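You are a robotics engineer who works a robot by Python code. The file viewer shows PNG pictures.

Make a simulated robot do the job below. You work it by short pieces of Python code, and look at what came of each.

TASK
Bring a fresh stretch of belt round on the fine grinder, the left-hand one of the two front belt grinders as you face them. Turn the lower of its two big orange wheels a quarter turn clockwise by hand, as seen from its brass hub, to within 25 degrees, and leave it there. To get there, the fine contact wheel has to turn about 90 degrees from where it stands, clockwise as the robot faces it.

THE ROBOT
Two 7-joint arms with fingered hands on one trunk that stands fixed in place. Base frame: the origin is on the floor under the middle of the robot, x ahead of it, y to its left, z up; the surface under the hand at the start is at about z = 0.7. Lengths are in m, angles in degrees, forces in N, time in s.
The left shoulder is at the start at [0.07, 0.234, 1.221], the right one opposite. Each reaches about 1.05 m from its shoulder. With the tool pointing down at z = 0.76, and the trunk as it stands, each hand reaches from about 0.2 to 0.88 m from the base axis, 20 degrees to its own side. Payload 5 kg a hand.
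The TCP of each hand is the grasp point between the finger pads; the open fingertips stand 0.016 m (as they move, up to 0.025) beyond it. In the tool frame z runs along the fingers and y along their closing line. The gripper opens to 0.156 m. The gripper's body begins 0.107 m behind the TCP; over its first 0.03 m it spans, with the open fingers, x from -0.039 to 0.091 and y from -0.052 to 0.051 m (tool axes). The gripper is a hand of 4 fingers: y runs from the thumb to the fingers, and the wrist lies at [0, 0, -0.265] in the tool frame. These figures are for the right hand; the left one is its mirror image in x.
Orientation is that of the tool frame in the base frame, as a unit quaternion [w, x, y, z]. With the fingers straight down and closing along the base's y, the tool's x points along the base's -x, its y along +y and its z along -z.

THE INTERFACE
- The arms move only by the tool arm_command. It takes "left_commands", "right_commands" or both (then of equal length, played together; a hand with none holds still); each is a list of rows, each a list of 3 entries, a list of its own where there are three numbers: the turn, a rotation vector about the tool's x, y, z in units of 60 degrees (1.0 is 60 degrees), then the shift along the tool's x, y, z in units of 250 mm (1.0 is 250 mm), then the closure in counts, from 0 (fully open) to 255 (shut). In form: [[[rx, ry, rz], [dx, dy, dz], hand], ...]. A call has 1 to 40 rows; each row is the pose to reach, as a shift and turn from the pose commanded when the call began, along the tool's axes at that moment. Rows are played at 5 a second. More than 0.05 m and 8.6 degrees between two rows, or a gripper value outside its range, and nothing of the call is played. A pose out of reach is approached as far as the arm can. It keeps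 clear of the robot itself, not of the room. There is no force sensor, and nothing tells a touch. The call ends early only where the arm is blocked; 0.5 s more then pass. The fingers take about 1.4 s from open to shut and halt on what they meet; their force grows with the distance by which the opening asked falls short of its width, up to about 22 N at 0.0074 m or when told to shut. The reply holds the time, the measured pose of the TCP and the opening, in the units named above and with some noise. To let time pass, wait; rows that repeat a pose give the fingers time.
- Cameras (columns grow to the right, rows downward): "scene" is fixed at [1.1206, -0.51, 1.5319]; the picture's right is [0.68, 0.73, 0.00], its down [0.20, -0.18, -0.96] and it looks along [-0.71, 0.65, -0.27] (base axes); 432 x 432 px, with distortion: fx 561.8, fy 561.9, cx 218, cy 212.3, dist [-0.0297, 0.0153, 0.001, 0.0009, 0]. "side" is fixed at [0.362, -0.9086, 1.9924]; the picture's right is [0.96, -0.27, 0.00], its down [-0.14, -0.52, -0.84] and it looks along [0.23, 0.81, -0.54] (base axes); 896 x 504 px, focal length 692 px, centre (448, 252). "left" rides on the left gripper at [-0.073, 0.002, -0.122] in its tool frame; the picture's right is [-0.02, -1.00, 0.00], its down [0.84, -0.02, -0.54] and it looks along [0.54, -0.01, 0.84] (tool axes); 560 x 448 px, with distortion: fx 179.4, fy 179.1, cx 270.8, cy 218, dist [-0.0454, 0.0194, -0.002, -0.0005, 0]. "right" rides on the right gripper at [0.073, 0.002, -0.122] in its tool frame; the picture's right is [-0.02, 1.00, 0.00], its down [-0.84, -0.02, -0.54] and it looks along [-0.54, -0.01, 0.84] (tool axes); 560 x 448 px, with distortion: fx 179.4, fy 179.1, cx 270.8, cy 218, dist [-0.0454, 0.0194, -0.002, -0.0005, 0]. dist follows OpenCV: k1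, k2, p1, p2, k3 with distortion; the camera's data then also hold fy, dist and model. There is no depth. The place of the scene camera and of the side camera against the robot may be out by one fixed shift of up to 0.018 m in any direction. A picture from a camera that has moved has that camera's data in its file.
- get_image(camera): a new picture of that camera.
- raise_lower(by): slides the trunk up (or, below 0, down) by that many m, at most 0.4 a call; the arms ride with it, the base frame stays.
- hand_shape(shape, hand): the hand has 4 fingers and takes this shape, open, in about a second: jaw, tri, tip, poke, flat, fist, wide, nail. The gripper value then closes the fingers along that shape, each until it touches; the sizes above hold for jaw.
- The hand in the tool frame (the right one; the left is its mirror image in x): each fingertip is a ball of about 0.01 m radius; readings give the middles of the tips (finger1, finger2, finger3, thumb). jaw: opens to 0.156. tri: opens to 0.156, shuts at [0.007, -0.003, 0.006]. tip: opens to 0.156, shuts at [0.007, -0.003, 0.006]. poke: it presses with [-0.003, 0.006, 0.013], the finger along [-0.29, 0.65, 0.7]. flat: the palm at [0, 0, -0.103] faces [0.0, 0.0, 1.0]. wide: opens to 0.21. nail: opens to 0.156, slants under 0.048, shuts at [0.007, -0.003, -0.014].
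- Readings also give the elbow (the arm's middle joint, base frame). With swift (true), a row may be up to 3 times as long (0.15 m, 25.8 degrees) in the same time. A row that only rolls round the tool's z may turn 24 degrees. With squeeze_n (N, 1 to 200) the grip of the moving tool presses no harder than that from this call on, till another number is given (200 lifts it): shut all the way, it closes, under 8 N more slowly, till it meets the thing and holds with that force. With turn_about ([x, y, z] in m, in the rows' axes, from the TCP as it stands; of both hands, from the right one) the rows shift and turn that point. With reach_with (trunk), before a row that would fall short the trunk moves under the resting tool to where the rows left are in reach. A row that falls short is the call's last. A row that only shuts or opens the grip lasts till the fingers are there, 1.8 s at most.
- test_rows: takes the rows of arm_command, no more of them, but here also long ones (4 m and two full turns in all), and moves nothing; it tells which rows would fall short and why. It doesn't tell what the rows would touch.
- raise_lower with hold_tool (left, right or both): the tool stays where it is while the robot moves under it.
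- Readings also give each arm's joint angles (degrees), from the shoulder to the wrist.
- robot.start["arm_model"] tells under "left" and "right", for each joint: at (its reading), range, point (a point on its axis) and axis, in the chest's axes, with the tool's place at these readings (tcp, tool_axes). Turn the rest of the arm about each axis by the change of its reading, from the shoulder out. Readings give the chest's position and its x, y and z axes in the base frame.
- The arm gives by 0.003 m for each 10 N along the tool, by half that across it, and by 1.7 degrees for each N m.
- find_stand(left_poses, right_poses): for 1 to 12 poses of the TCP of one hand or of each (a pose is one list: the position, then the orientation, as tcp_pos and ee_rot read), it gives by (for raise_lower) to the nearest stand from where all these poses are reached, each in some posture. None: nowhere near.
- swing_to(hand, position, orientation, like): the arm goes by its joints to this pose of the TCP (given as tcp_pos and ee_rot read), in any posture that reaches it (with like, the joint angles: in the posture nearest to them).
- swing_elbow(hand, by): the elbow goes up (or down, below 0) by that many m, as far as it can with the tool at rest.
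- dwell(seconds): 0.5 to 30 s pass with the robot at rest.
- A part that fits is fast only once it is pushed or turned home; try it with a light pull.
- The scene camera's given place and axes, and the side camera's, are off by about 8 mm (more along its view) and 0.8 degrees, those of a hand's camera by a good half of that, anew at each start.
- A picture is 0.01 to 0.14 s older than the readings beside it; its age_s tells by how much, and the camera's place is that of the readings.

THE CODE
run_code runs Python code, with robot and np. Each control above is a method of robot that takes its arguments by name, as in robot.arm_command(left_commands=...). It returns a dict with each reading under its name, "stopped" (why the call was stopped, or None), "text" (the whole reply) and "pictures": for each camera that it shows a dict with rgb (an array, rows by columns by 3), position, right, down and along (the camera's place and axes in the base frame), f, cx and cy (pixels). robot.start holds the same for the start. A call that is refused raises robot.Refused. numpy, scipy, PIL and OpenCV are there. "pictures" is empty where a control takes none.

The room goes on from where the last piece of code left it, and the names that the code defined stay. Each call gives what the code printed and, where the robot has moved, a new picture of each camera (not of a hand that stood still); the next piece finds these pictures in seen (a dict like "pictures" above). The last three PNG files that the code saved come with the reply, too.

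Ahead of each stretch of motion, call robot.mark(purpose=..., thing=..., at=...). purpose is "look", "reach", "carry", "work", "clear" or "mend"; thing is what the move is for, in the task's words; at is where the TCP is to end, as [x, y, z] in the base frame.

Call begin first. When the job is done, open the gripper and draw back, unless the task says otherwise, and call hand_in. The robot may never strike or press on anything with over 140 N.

Request:
begin()

```text
The code runs in /workdir/runs/start0.
time_s: 0.0
left_tcp_pos: [0.3436, 0.1389, 1.4693]
left_ee_rot: [0.0, -0.001, 1.0, -0.001]
left_finger_gap: 0.156
left_shape: jaw
left_fingertips: [[-0.0225, 0.0884, 0.0057], [0.022, 0.0877, 0.0056], [0.0218, -0.0876, 0.0061], [-0.0217, -0.0883, 0.0061]]
left_joint angles: [2.3, 146.7, 42.6, 88.5, -24.5, 114.9, -52.5]
left_elbow: [0.0807, 0.4056, 1.5281]
right_tcp_pos: [0.6403, -0.2774, 1.4327]
right_ee_rot: [0.0, 0.0, 1.0, 0.0]
right_finger_gap: 0.1559
right_shape: jaw
right_fingertips: [[0.0222, 0.0868, 0.0057], [-0.0208, 0.0876, 0.0061], [-0.0222, -0.0872, 0.0062], [0.0223, -0.0874, 0.0068]]
right_joint angles: [148.4, 22.6, -126.9, 53.5, 137.2, -115.2, -66.2]
right_elbow: [0.2641, -0.3443, 1.4971]
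trunk travel left (down, up): [-0.607, 0.333]
chest position: [-0.0001, 0.0006, 1.2211]
chest axes: [[1.0, 0.0, -0.0001], [0.0, 1.0, 0.0], [0.0001, 0.0, 1.0]]
at 0 s; pictures: scene, right, left, side
```

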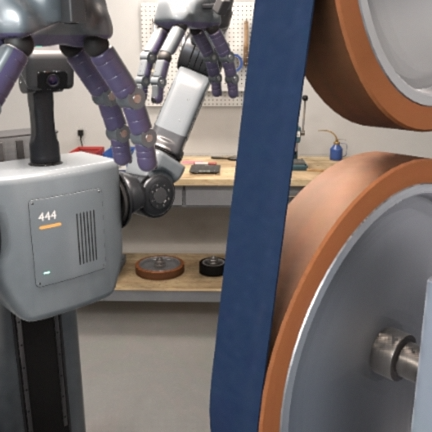

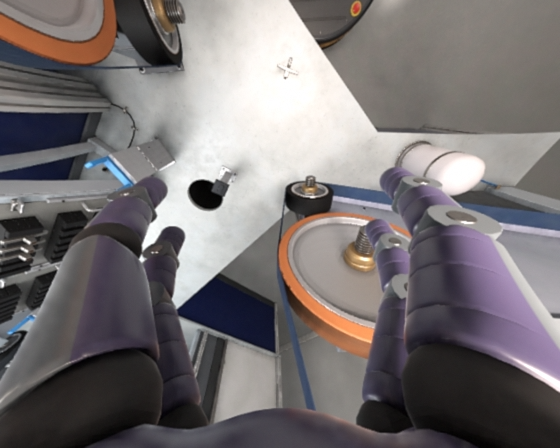

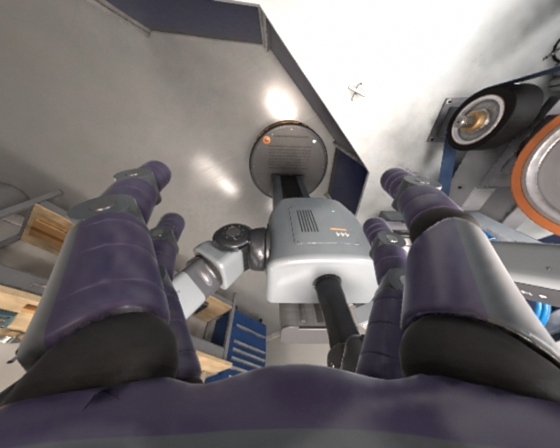

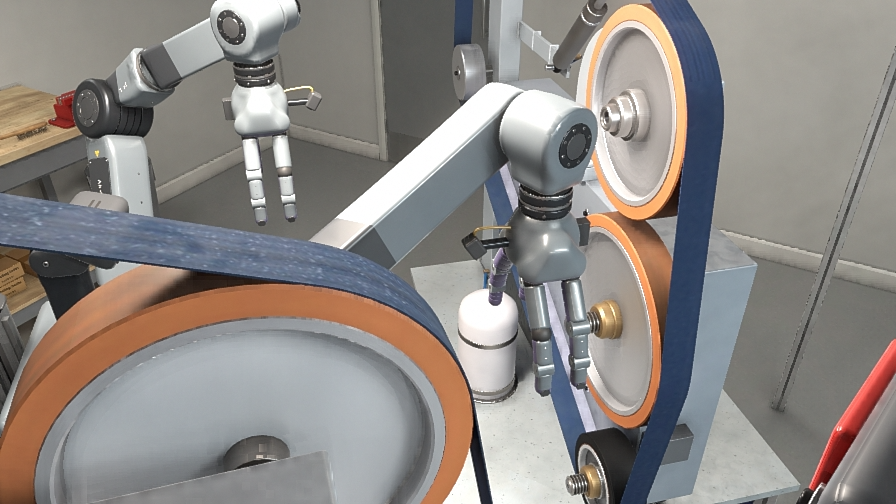

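```python
import numpy as np, cv2
from PIL import Image
S=robot.start
print(S.keys())
for k,p in S['pictures'].items():
    print(k,{a:(b if a!='rgb' else b.shape) for a,b in p.items()})
    Image.fromarray(p['rgb']).save(f'/workdir/runs/start0/s_{k}_raw.png')
print(S['arm_model'])
for k in ['side','left','right']:
    im=Image.fromarray(S['pictures'][k]['rgb']); f=2 if k=='side' else 3
    im.resize((im.width*f,im.height*f),Image.LANCZOS).save(f'big_{k}.png')
```

```text
dict_keys(['stopped', 'text', 'time_s', 'left_tcp_pos', 'left_ee_rot', 'left_finger_gap', 'left_shape', 'left_fingertips', 'left_joint angles', 'left_elbow', 'right_tcp_pos', 'right_ee_rot', 'right_finger_gap', 'right_shape', 'right_fingertips', 'right_joint angles', 'right_elbow', 'trunk travel left (down, up)', 'chest position', 'chest axes', 'pictures', 'arm_model'])
scene {'position': array([ 1.1206, -0.51  ,  1.5319]), 'right': array([0.6787, 0.7344, 0.    ]), 'down': array([ 0.1953, -0.1805, -0.964 ]), 'along': array([-0.7079,  0.6543, -0.266 ]), 'f': 561.8, 'cx': 218.0, 'cy': 212.3, 'fy': 561.9, 'dist': array([-0.0297,  0.0153,  0.001 ,  0.0009,  0.    ]), 'model': 'radial', 'age_s': 0.023, 'rgb': (432, 432, 3)}
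right {'position': array([ 0.5653, -0.2749,  1.5544]), 'right': array([ 2.430e-02,  9.997e-01, -2.000e-04]), 'down': array([ 0.8387, -0.0202,  0.5443]), 'along': array([ 0.5442, -0.0134, -0.8389]), 'f': 179.4, 'cx': 270.8, 'cy': 218.0, 'fy': 179.1, 'dist': array([-0.0454,  0.0194, -0.002 , -0.0005,  0.    ]), 'model': 'radial', 'age_s': 0.035, 'rgb': (448, 560, 3)}
left {'position': array([0.417 , 0.1415, 1.5921]), 'right': array([ 0.0243, -0.9997,  0.0027]), 'down': array([-0.8389, -0.0189,  0.544 ]), 'along': array([-0.5437, -0.0155, -0.8391]), 'f': 179.4, 'cx': 270.8, 'cy': 218.0, 'fy': 179.1, 'dist': array([-0.0454,  0.0194, -0.002 , -0.0005,  0.    ]), 'model': 'radial', 'age_s': 0.044, 'rgb': (448, 560, 3)}
side {'position': array([ 0.362 , -0.9086,  1.9924]), 'right': array([ 0.9638, -0.2665,  0.    ]), 'down': array([-0.1426, -0.5158, -0.8447]), 'along': array([ 0.2251,  0.8142, -0.5352]), 'f': 692.4, 'cx': 448.0, 'cy': 252.0, 'age_s': 0.046, 'rgb': (504, 896, 3)}
{'left': {'at': [2.31, 146.68, 42.6, 88.54, -24.55, 114.91, -52.46], 'range': [[-66.0, 170.0], [-23.0, 147.0], [-147.0, 147.0], [2.0, 144.0], [-164.0, 164.0], [-115.0, 115.0], [-172.0, 172.0]], 'point': [[0.0698, 0.157, 0.0001], [0.0698, 0.2336, 0.0001], [0.0663, 0.2915, 0.0881], [0.0816, 0.4081, 0.3066], [0.1772, 0.352, 0.3908], [0.3426, 0.1397, 0.5123], [0.3427, 0.1397, 0.4573]], 'axis': [[0.0, -1.0, 0.0], [0.9992, 0.0, 0.0404], [0.0338, -0.5494, -0.8349], [0.6927, 0.615, -0.3767], [-0.7193, 0.5514, -0.4225], [0.6085, 0.7936, -0.0002], [-0.0011, 0.001, 1.0]], 'slides': [False, False, False, False, False, False, False], 'tcp': [0.3429, 0.1395, 0.2477], 'tool_axes': [[-1.0, -0.0011, -0.0011], [-0.0011, 1.0, -0.001], [0.0011, -0.001, -1.0]]}, 'right': {'at': [148.41, 22.59, -126.89, 53.5, 137.15, -115.16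, -66.21], 'range': [[-66.0, 170.0], [-23.0, 147.0], [-147.0, 147.0], [2.0, 144.0], [-164.0, 164.0], [-115.0, 115.0], [-172.0, 172.0]], 'point': [[0.0698, -0.157, 0.0001], [0.0698, -0.2336, 0.0001], [0.1208, -0.2741, 0.083], [0.2618, -0.3443, 0.2747], [0.3734, -0.3195, 0.3541], [0.6388, -0.2767, 0.4763], [0.6388, -0.2767, 0.4213]], 'axis': [[0.0, -1.0, 0.0], [0.8519, 0.0, -0.5237], [0.4836, -0.3841, 0.7865], [-0.5605, 0.5543, 0.6153], [0.8281, 0.3651, 0.4255], [0.4034, -0.915, 0.0002], [0.0003, -0.0001, -1.0]], 'slides': [False, False, False, False, False, False, False], 'tcp': [0.6389, -0.2767, 0.2117], 'tool_axes': [[-1.0, 0.0001, -0.0003], [0.0001, 1.0, -0.0001], [0.0003, -0.0001, -1.0]]}}
at 0 s; pictures: big_side.png, big_left.png, big_right.png
```

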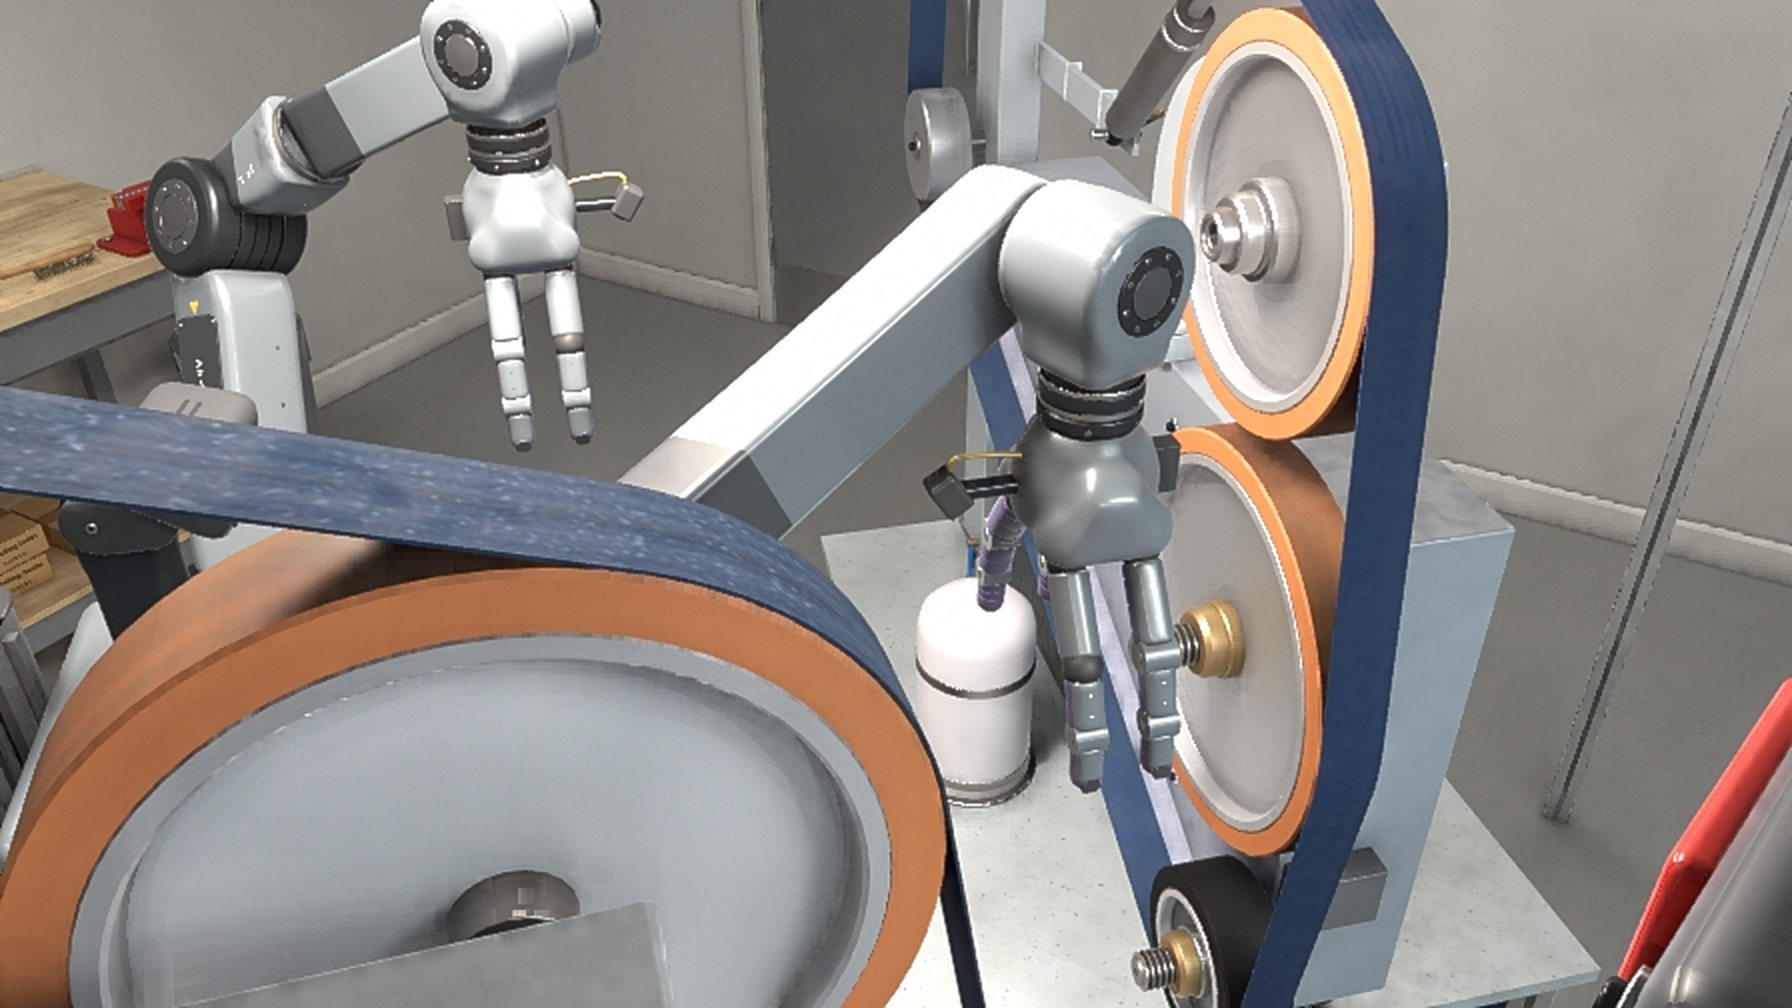

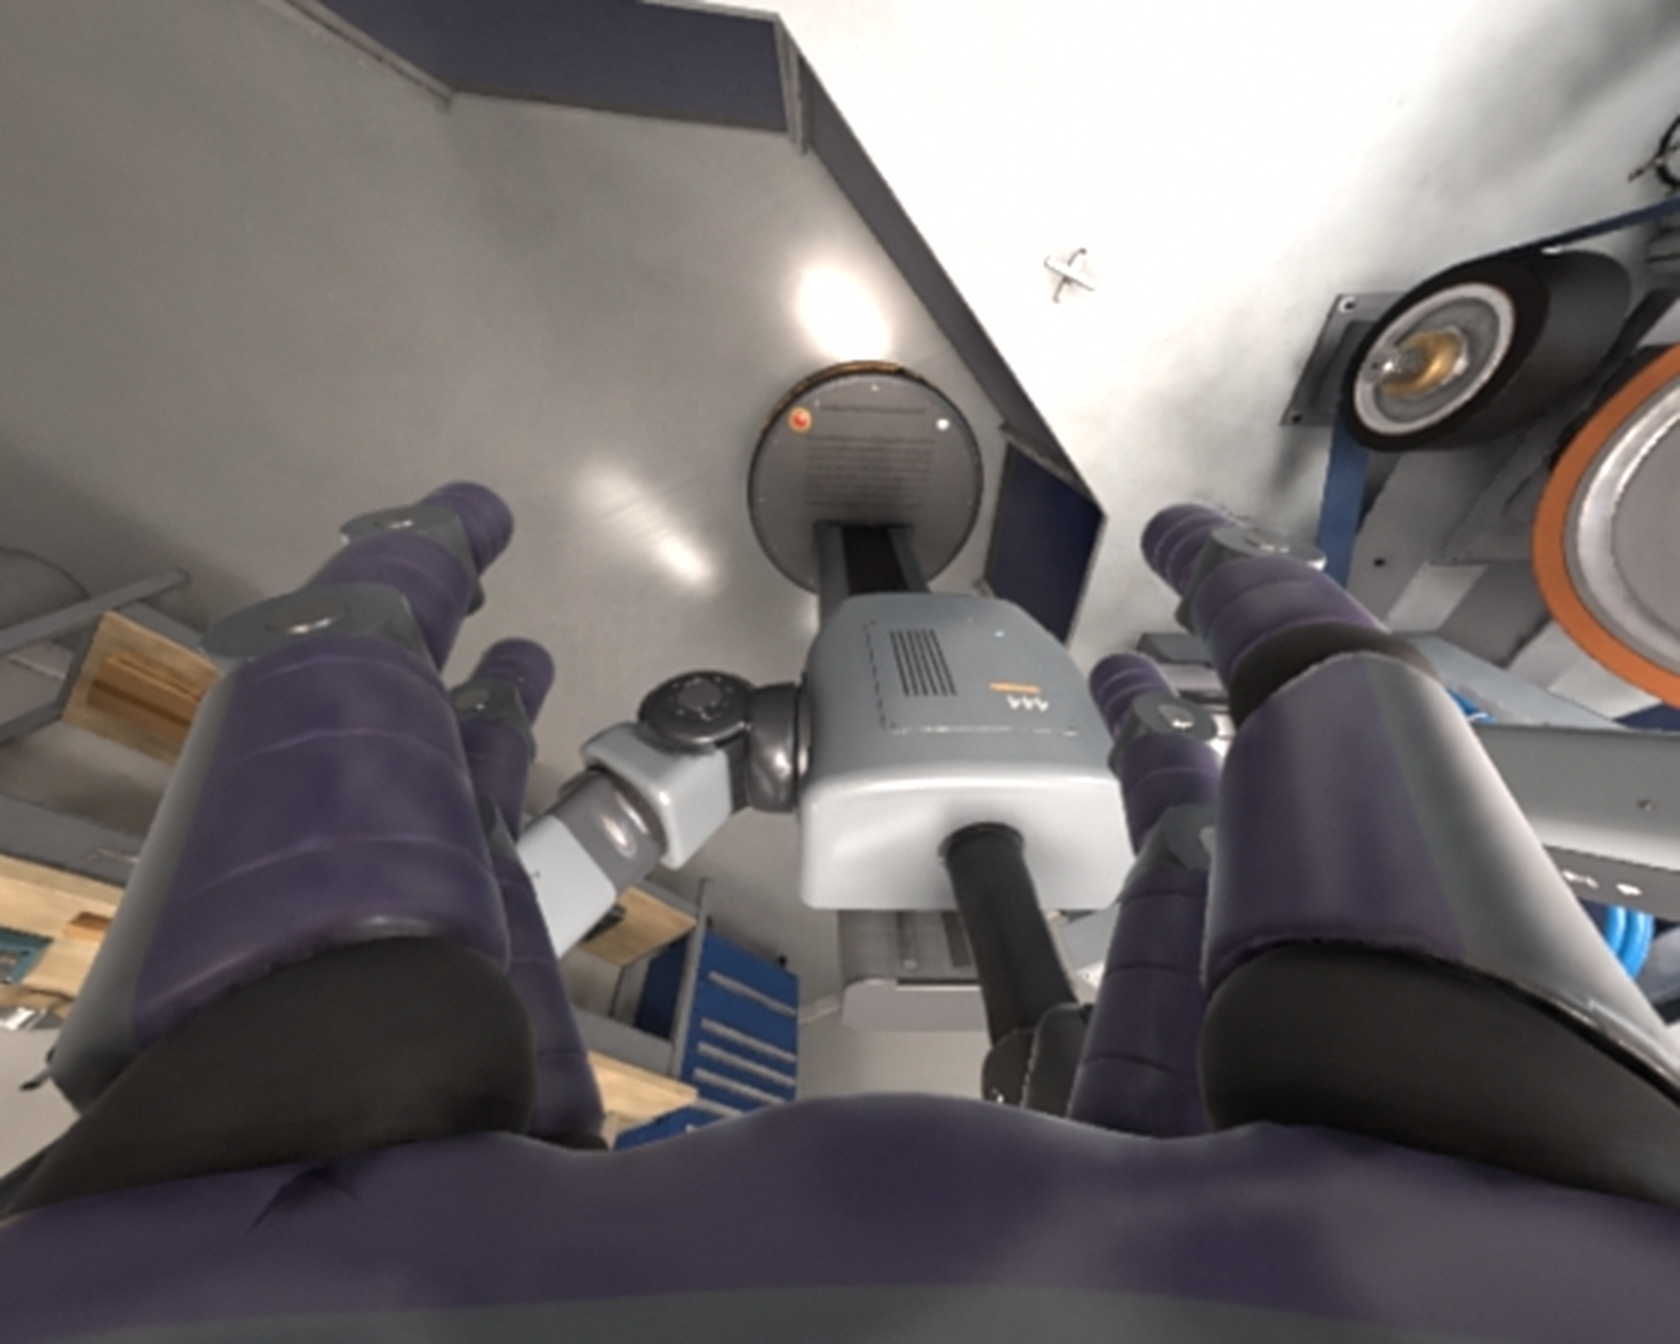

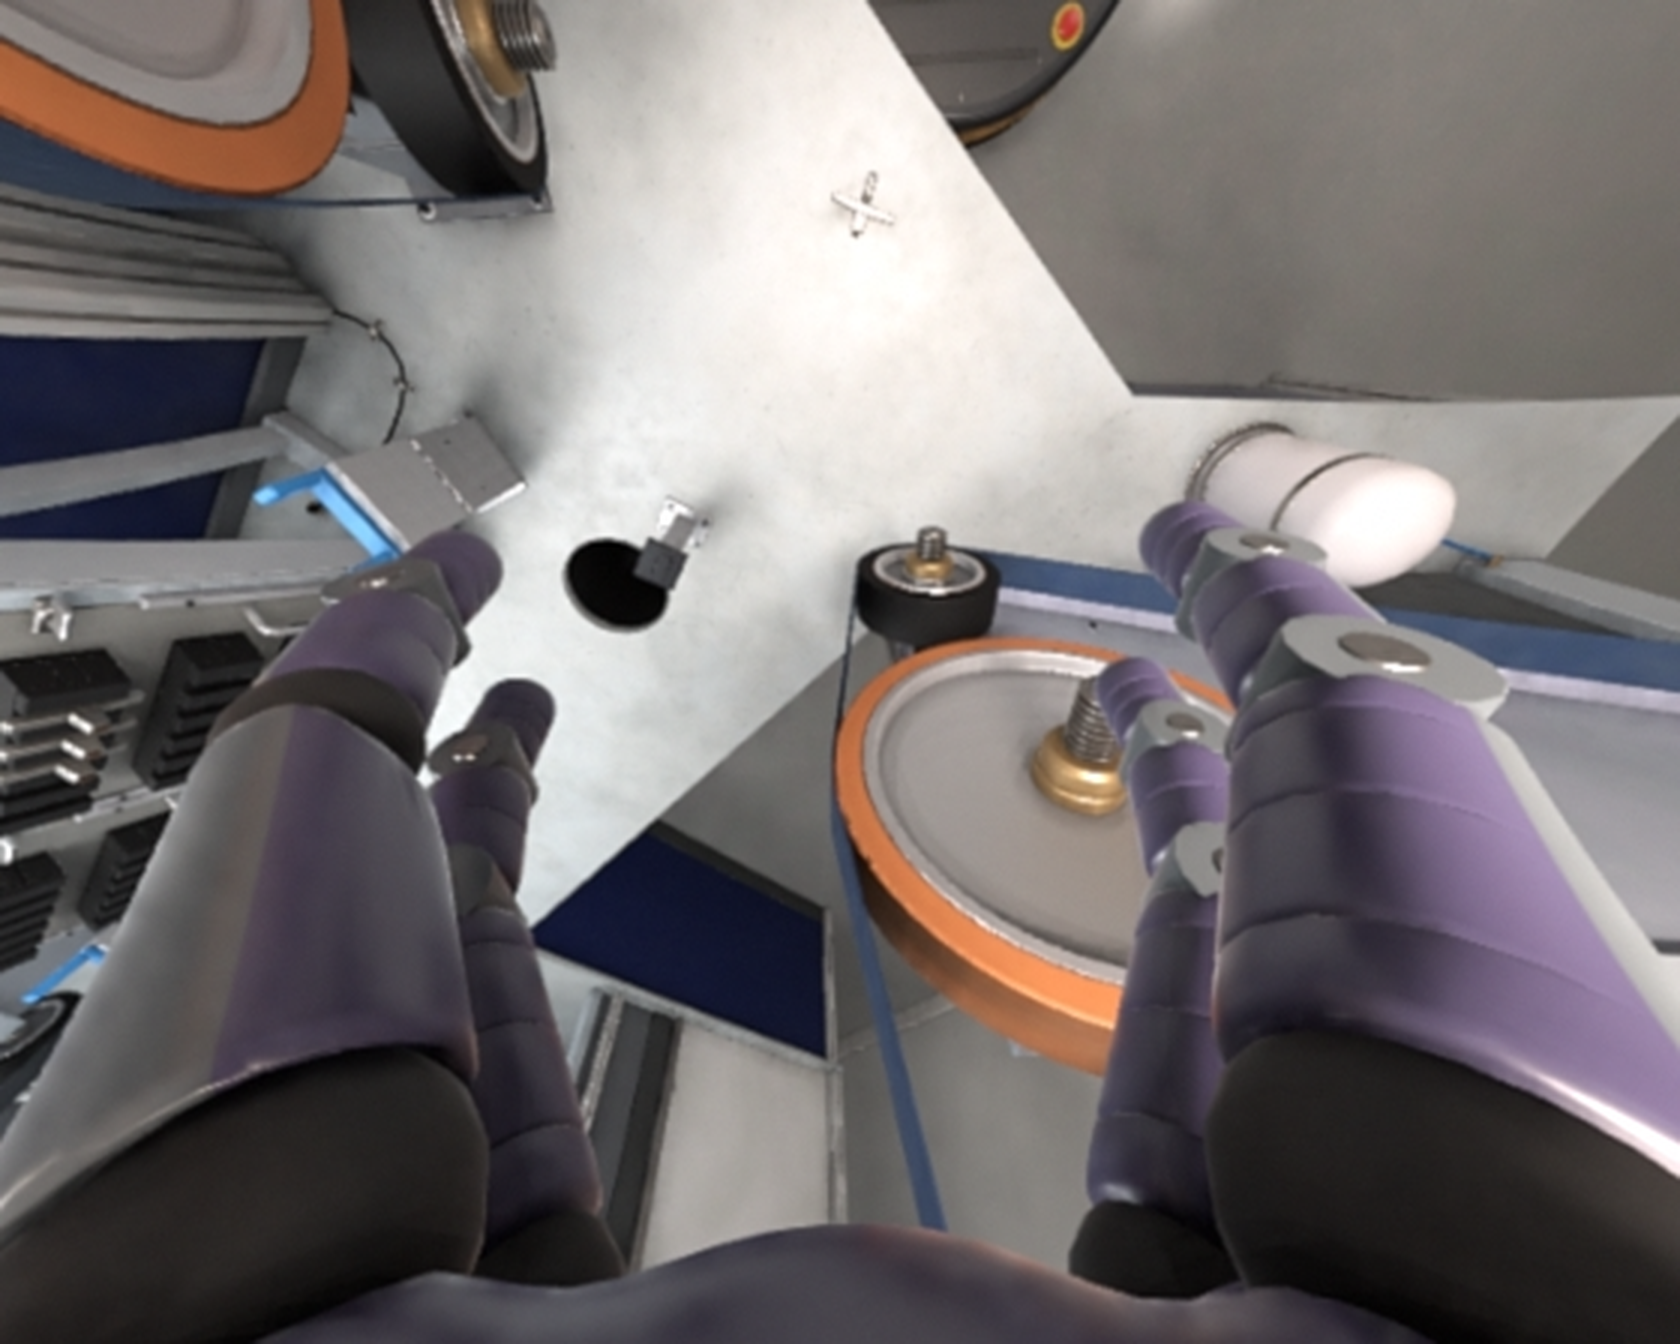

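```python
def K(p): return np.array([[p['f'],0,p['cx']],[0,p.get('fy',p['f']),p['cy']],[0,0,1.]])
def D(p): return np.array(p.get('dist',np.zeros(5)),float)
def Rm(p): return np.array([p['right'],p['down'],p['along']],float)
def ray(p,uv):
    n=cv2.undistortPointsIter(np.array([[uv]],float),K(p),D(p),None,None,(3,100,1e-9))[0,0]
    d=Rm(p).T@np.array([n[0],n[1],1]); return np.array(p['position']),d/np.linalg.norm(d)
def proj(p,X):
    X=np.atleast_2d(X).astype(float); c=(X-p['position'])@Rm(p).T
    return cv2.projectPoints(c,np.zeros(3),np.zeros(3),K(p),D(p))[0][:,0]
def tri(obs):
    A=np.zeros((3,3));b=np.zeros(3);rs=[]
    for p,uv in obs:
        o,d=ray(p,uv);M=np.eye(3)-np.outer(d,d);A+=M;b+=M@o;rs.append((o,M))
    X=np.linalg.solve(A,b);return X,[np.linalg.norm(M@(X-o)) for o,M in rs]
def crop(p,box,f,name,pts=None,grid=20):
    x0,y0,x1,y1=box
    im=cv2.resize(p['rgb'][y0:y1,x0:x1],None,fx=f,fy=f,interpolation=cv2.INTER_CUBIC)
    if grid:
        for x in range((x0//grid+1)*grid,x1,grid):
            X=int((x-x0+.5)*f);cv2.line(im,(X,0),(X,8),(0,255,0),1);cv2.putText(im,str(x),(X-12,22),0,0.45,(0,255,0),1)
        for y in range((y0//grid+1)*grid,y1,grid):
            Y=int((y-y0+.5)*f);cv2.line(im,(0,Y),(8,Y),(0,255,0),1);cv2.putText(im,str(y),(10,Y+4),0,0.45,(0,255,0),1)
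    if pts is not None:
        for u,v in pts:
            if abs(u)<5000 and abs(v)<5000: cv2.circle(im,(int((u-x0+.5)*f),int((v-y0+.5)*f)),2,(255,0,255),-1)
    Image.fromarray(im).save(name)
P0=S['pictures']
print(tri([(P0['side'],(606,320)),(P0['right'],(361,255))]))
print(tri([(P0['side'],(588,484)),(P0['right'],(310,189))]))
crop(P0['side'],(540,190,720,504),4,'c1.png')
crop(P0['right'],(260,160,440,380),6,'c2.png')
crop(P0['scene'],(0,0,432,432),3,'c3.png')
```

```text
(array([ 0.87927512, -0.06407668,  1.24692782]), [np.float64(0.0023769254336149653), np.float64(0.0023769254336150087)])
(array([ 0.85537142, -0.12867245,  0.90584109]), [np.float64(0.000801732062524899), np.float64(0.0008017320625250206)])
at 0 s; pictures: c1.png, c2.png, c3.png
```

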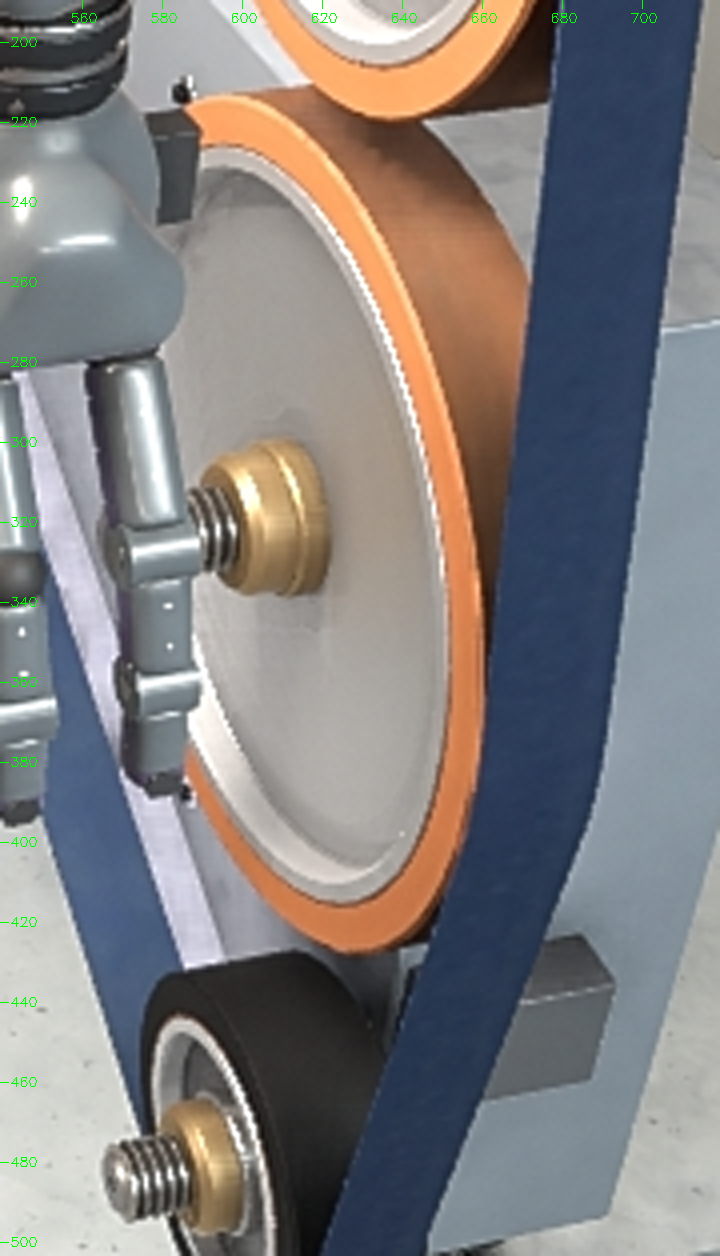

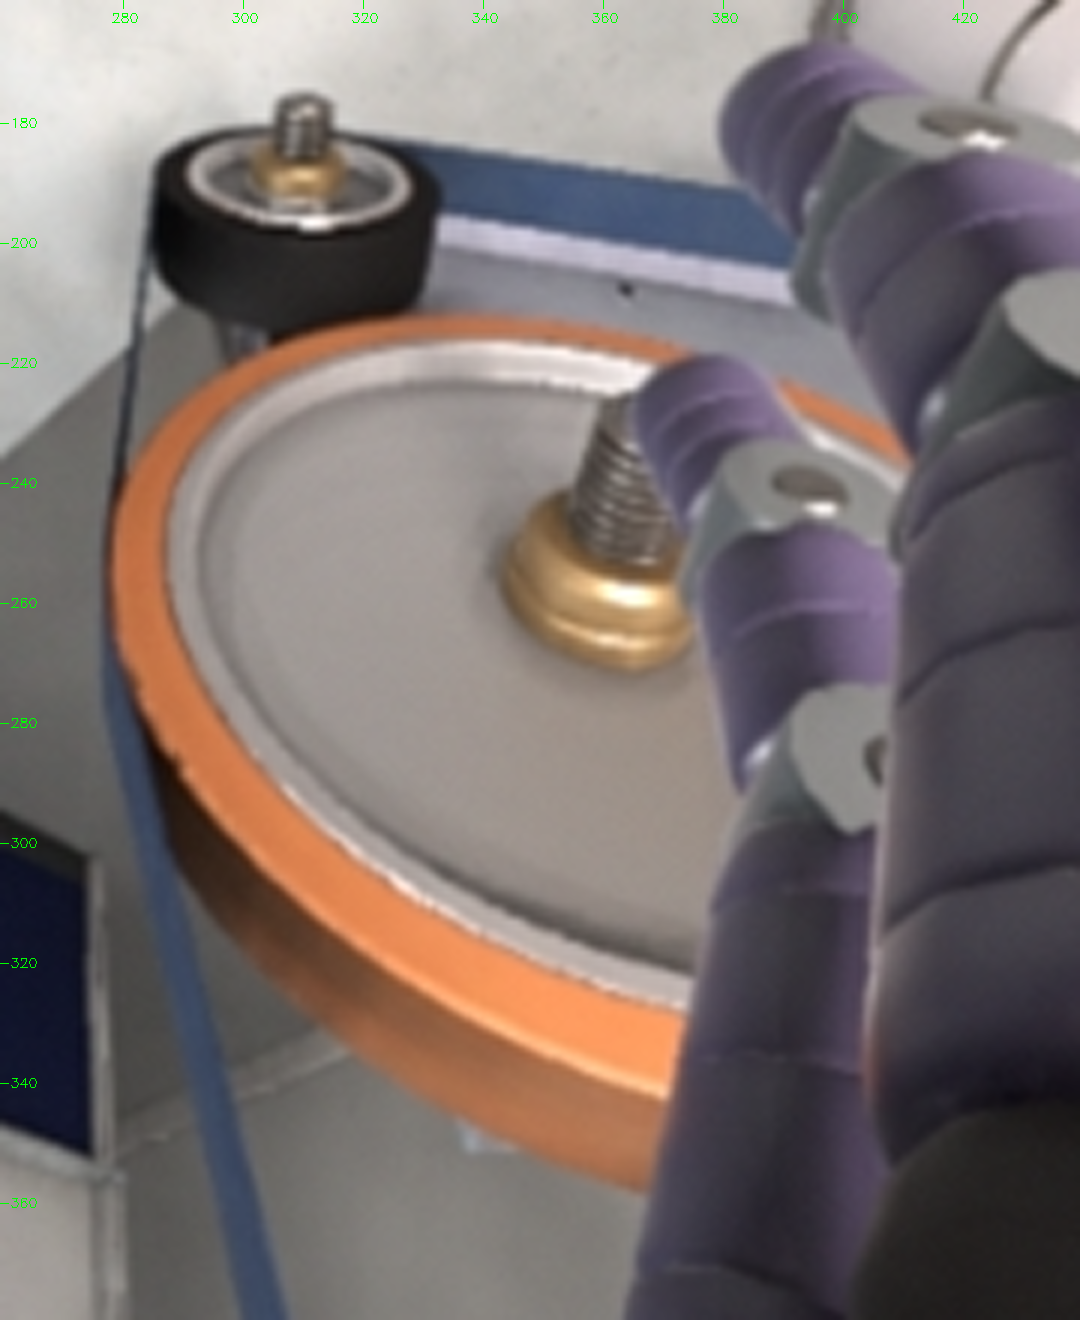

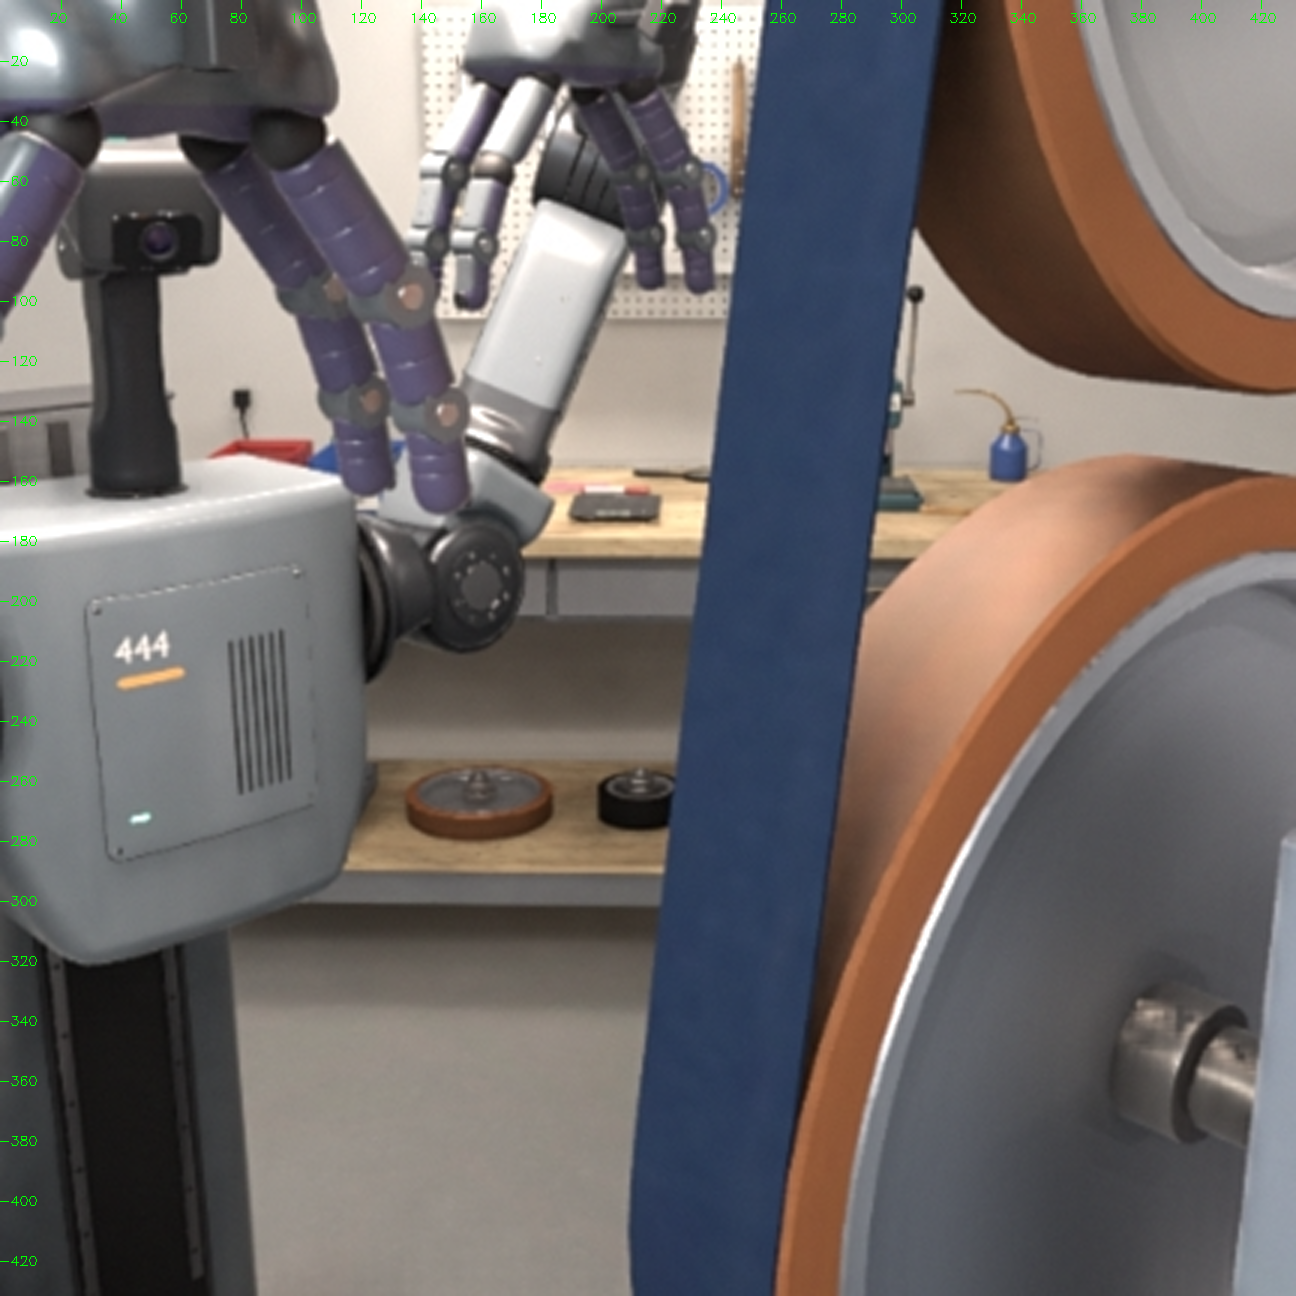

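```python
from scipy.optimize import least_squares
from scipy.ndimage import map_coordinates
def c2p(pts,x0,y0,f): return [(x0+X/f-.5,y0+Y/f-.5) for X,Y in pts]
side_in=c2p([(215,144),(260,156),(310,200),(360,275),(400,365),(430,470),(448,580),(451,680),(440,780),(410,860),(380,892),(340,902),(300,888),(250,838),(205,765)],540,190,4)
side_out=c2p([(225,95),(270,105),(320,145),(380,235),(430,350),(465,480),(482,600),(484,720),(455,880),(410,938),(360,953),(300,935),(250,885),(200,810)],540,190,4)
r_in=c2p([(650,357),(560,342),(480,338),(380,350),(290,385),(215,440),(172,510),(165,590),(195,680),(260,770),(350,855),(460,925),(570,975),(670,1008),(850,437),(900,468)],260,160,6)
r_out=c2p([(660,338),(560,318),(470,315),(360,328),(260,365),(170,430),(118,510),(112,600),(150,715),(230,825),(330,920),(450,1000),(560,1055),(655,1092),(830,402),(890,437)],260,160,6)
sc_in=c2p([(1280,551),(1220,562),(1150,605),(1080,675),(1010,770),(950,880),(900,1000),(865,1110),(845,1220),(840,1280)],0,0,3)
sc_out=c2p([(1280,477),(1220,486),(1150,525),(1080,590),(1000,690),(930,800),(870,925),(820,1050),(790,1160),(775,1280)],0,0,3)
def axes(yaw,pitch):
    n=np.array([np.cos(yaw)*np.cos(pitch),np.sin(yaw)*np.cos(pitch),np.sin(pitch)])
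    u=np.cross([0,0,1],n);u/=np.linalg.norm(u);v=np.cross(n,u);return n,u,v
TH=np.radians(np.arange(0,360,.25))
def circ(c,n,u,v,r,th=TH): return c+r*(np.outer(np.cos(th),u)+np.outer(np.sin(th),v))
def cres(p,pts,c,n,u,v,r):
    q=proj(p,circ(c,n,u,v,r));out=[]
    for a in pts:
        i=np.argmin(((q-a)**2).sum(1));t=q[(i+1)%len(q)]-q[i-1];t/=np.linalg.norm(t);d=np.array(a)-q[i];out.append(t[0]*d[1]-t[1]*d[0])
    return out
def res(x,fixp=False):
    c=x[:3];n,u,v=axes(x[3],0 if fixp else x[4]);ri,ro,w=x[5:8]
    return np.r_[cres(P0['side'],side_in,c,n,u,v,ri),cres(P0['side'],side_out,c,n,u,v,ro),cres(P0['right'],r_in,c,n,u,v,ri),cres(P0['right'],r_out,c,n,u,v,ro),
      0.3*np.array(cres(P0['scene'],sc_in,c+w*n,n,u,v,ri)),0.3*np.array(cres(P0['scene'],sc_out,c+w*n,n,u,v,ro))]
for fp in (False,True):
    r=least_squares(res,[0.89,-0.06,1.25,0,0,0.18,0.2,0.07],args=(fp,));print(r.x.round(4),np.degrees(r.x[3:5]),np.std(r.fun))
x=r.x;c=x[:3];n,u,v=axes(x[3],0)
pts=np.r_[circ(c,n,u,v,x[5],TH[::20]),circ(c,n,u,v,x[6],TH[::20]),circ(c+x[7]*n,n,u,v,x[6],TH[::20])]
crop(P0['side'],(540,190,720,504),4,'c1.png',proj(P0['side'],pts))
crop(P0['right'],(260,160,440,380),6,'c2.png',proj(P0['right'],pts))
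crop(P0['scene'],(0,0,432,432),3,'c3.png',proj(P0['scene'],pts))
```

```text
[ 8.6480e-01 -7.6500e-02  1.2634e+00  1.2000e-03  5.0000e-04  1.6310e-01
  1.8530e-01  2.6900e-02] [0.06992408 0.02697283] 1.3139669919007777
[ 8.64800e-01 -7.66000e-02  1.26350e+00  1.20000e-03 -1.09233e+01
  1.63000e-01  1.85200e-01  2.68000e-02] [ 7.01519983e-02 -6.25860416e+02] 1.3144351549249707
at 0 s; pictures: c1.png, c2.png, c3.png
```

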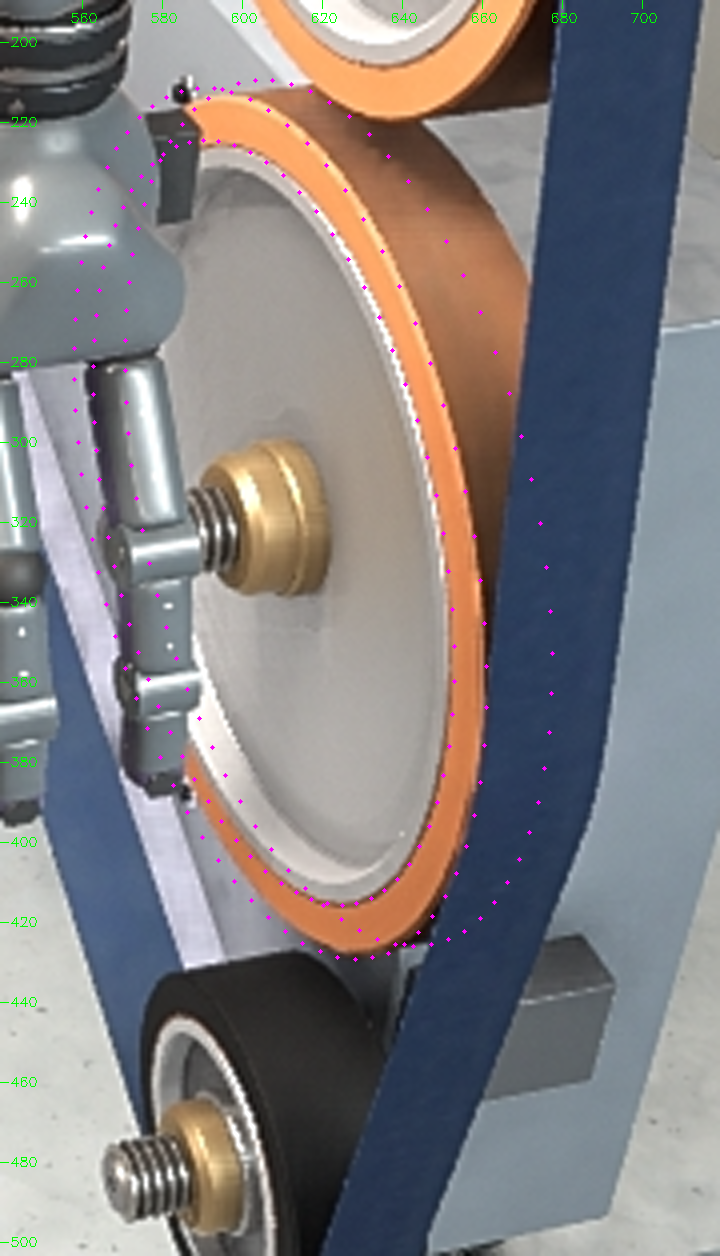

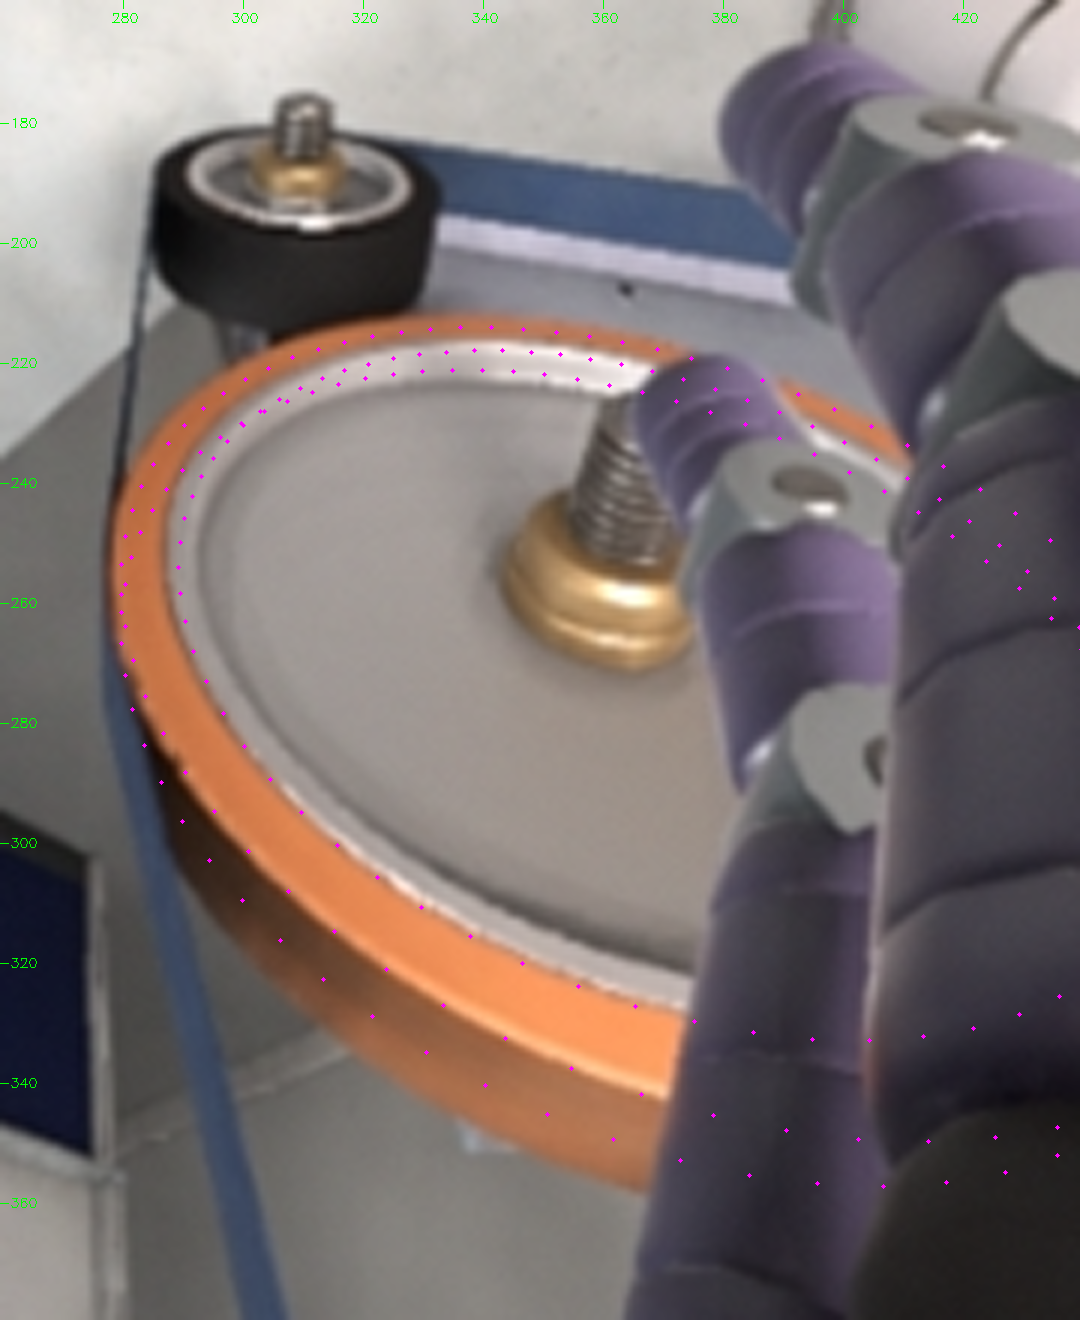

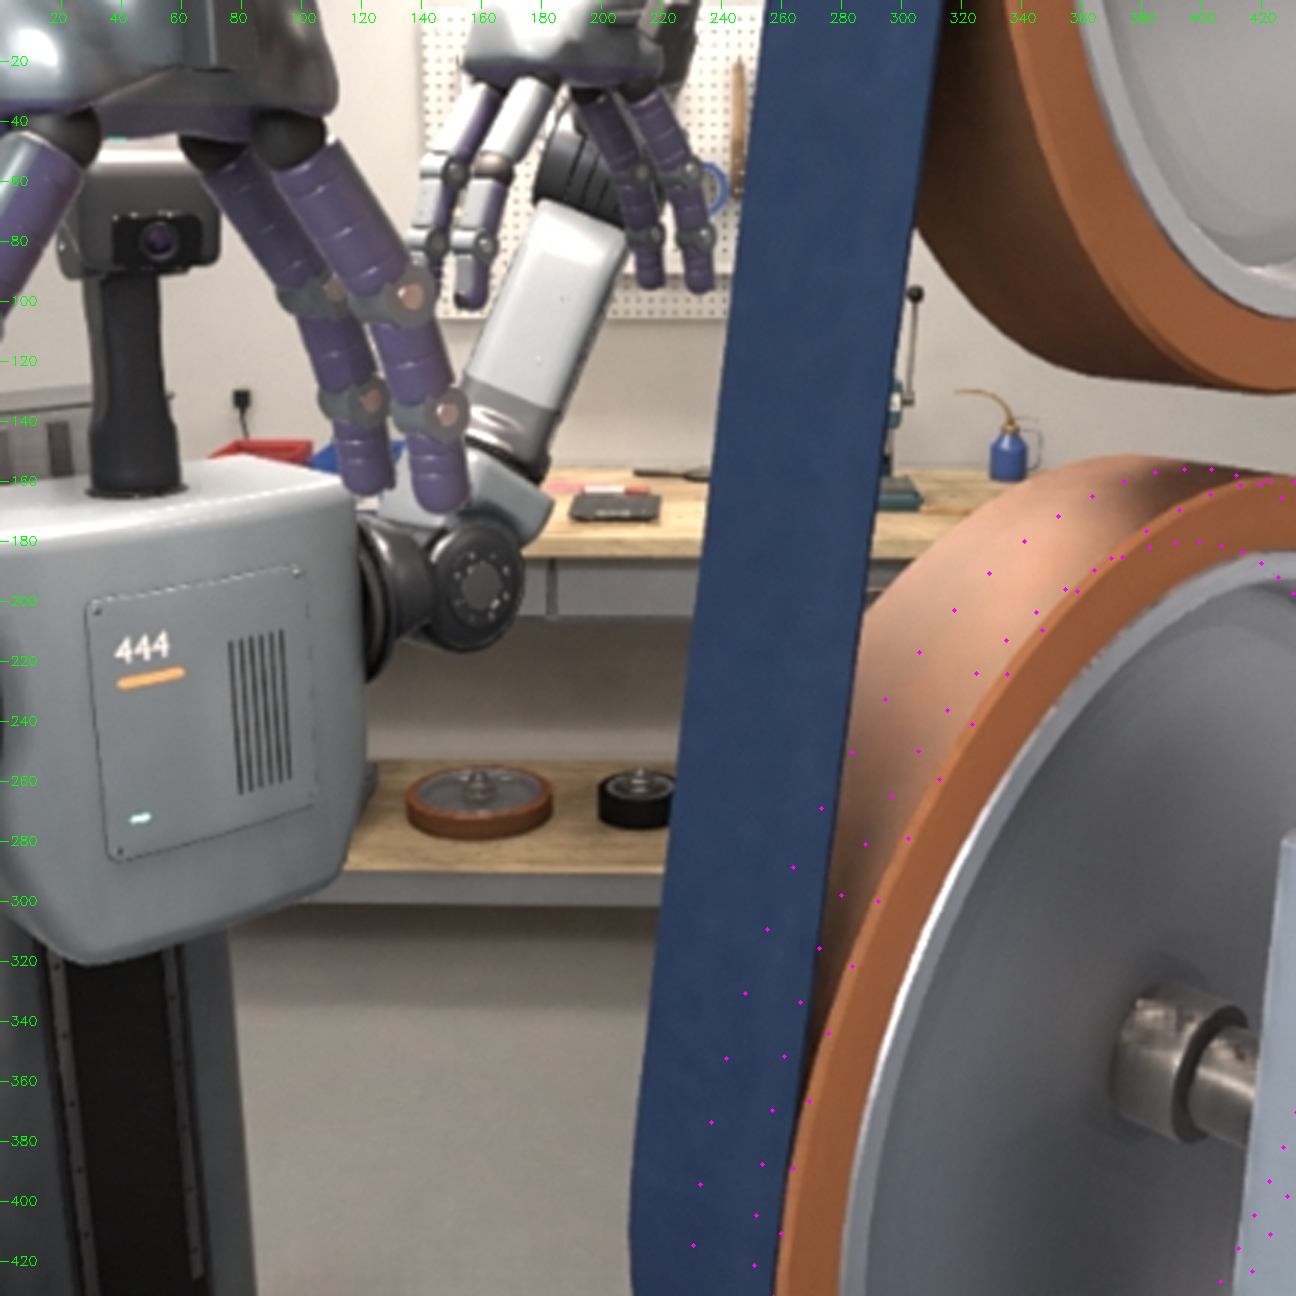

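```python
from scipy.spatial.transform import Rotation as Rot
def q2R(q): return Rot.from_quat([q[1],q[2],q[3],q[0]]).as_matrix()
def R2q(R):
    q=Rot.from_matrix(R).as_quat();return [q[3],q[0],q[1],q[2]]
def tips(r,h): return np.array(r[h+'_tcp_pos'])+np.array(r[h+'_fingertips'])@q2R(r[h+'_ee_rot']).T
TP=np.r_[tips(S,'right'),tips(S,'left')]
print(TP.round(3))
for k in ['side','scene']: print(k,proj(P0[k],TP).round(1))
crop(P0['side'],(460,220,640,420),6,'c1.png',proj(P0['side'],TP))
crop(P0['side'],(200,100,340,240),7,'c2.png',proj(P0['side'],TP))
crop(P0['scene'],(80,40,260,190),6,'c3.png',proj(P0['scene'],TP))
```

```text
[[ 0.618 -0.191  1.427]
 [ 0.661 -0.19   1.427]
 [ 0.662 -0.365  1.426]
 [ 0.618 -0.365  1.426]
 [ 0.366  0.227  1.463]
 [ 0.321  0.227  1.464]
 [ 0.322  0.051  1.463]
 [ 0.365  0.051  1.463]]
side [[488.7 303.8]
 [518.1 298.8]
 [571.1 383.6]
 [535.7 391.2]
 [276.8 172. ]
 [250.6 175.2]
 [254.9 224.1]
 [284.  220.5]]
scene [[117.2 160.6]
 [141.5 166.4]
 [-36.5 194.8]
 [-54.9 186.6]
 [233.9  96.1]
 [217.2  94.9]
 [141.5  99.6]
 [156.6 101. ]]
at 0 s; pictures: c1.png, c2.png, c3.png
```

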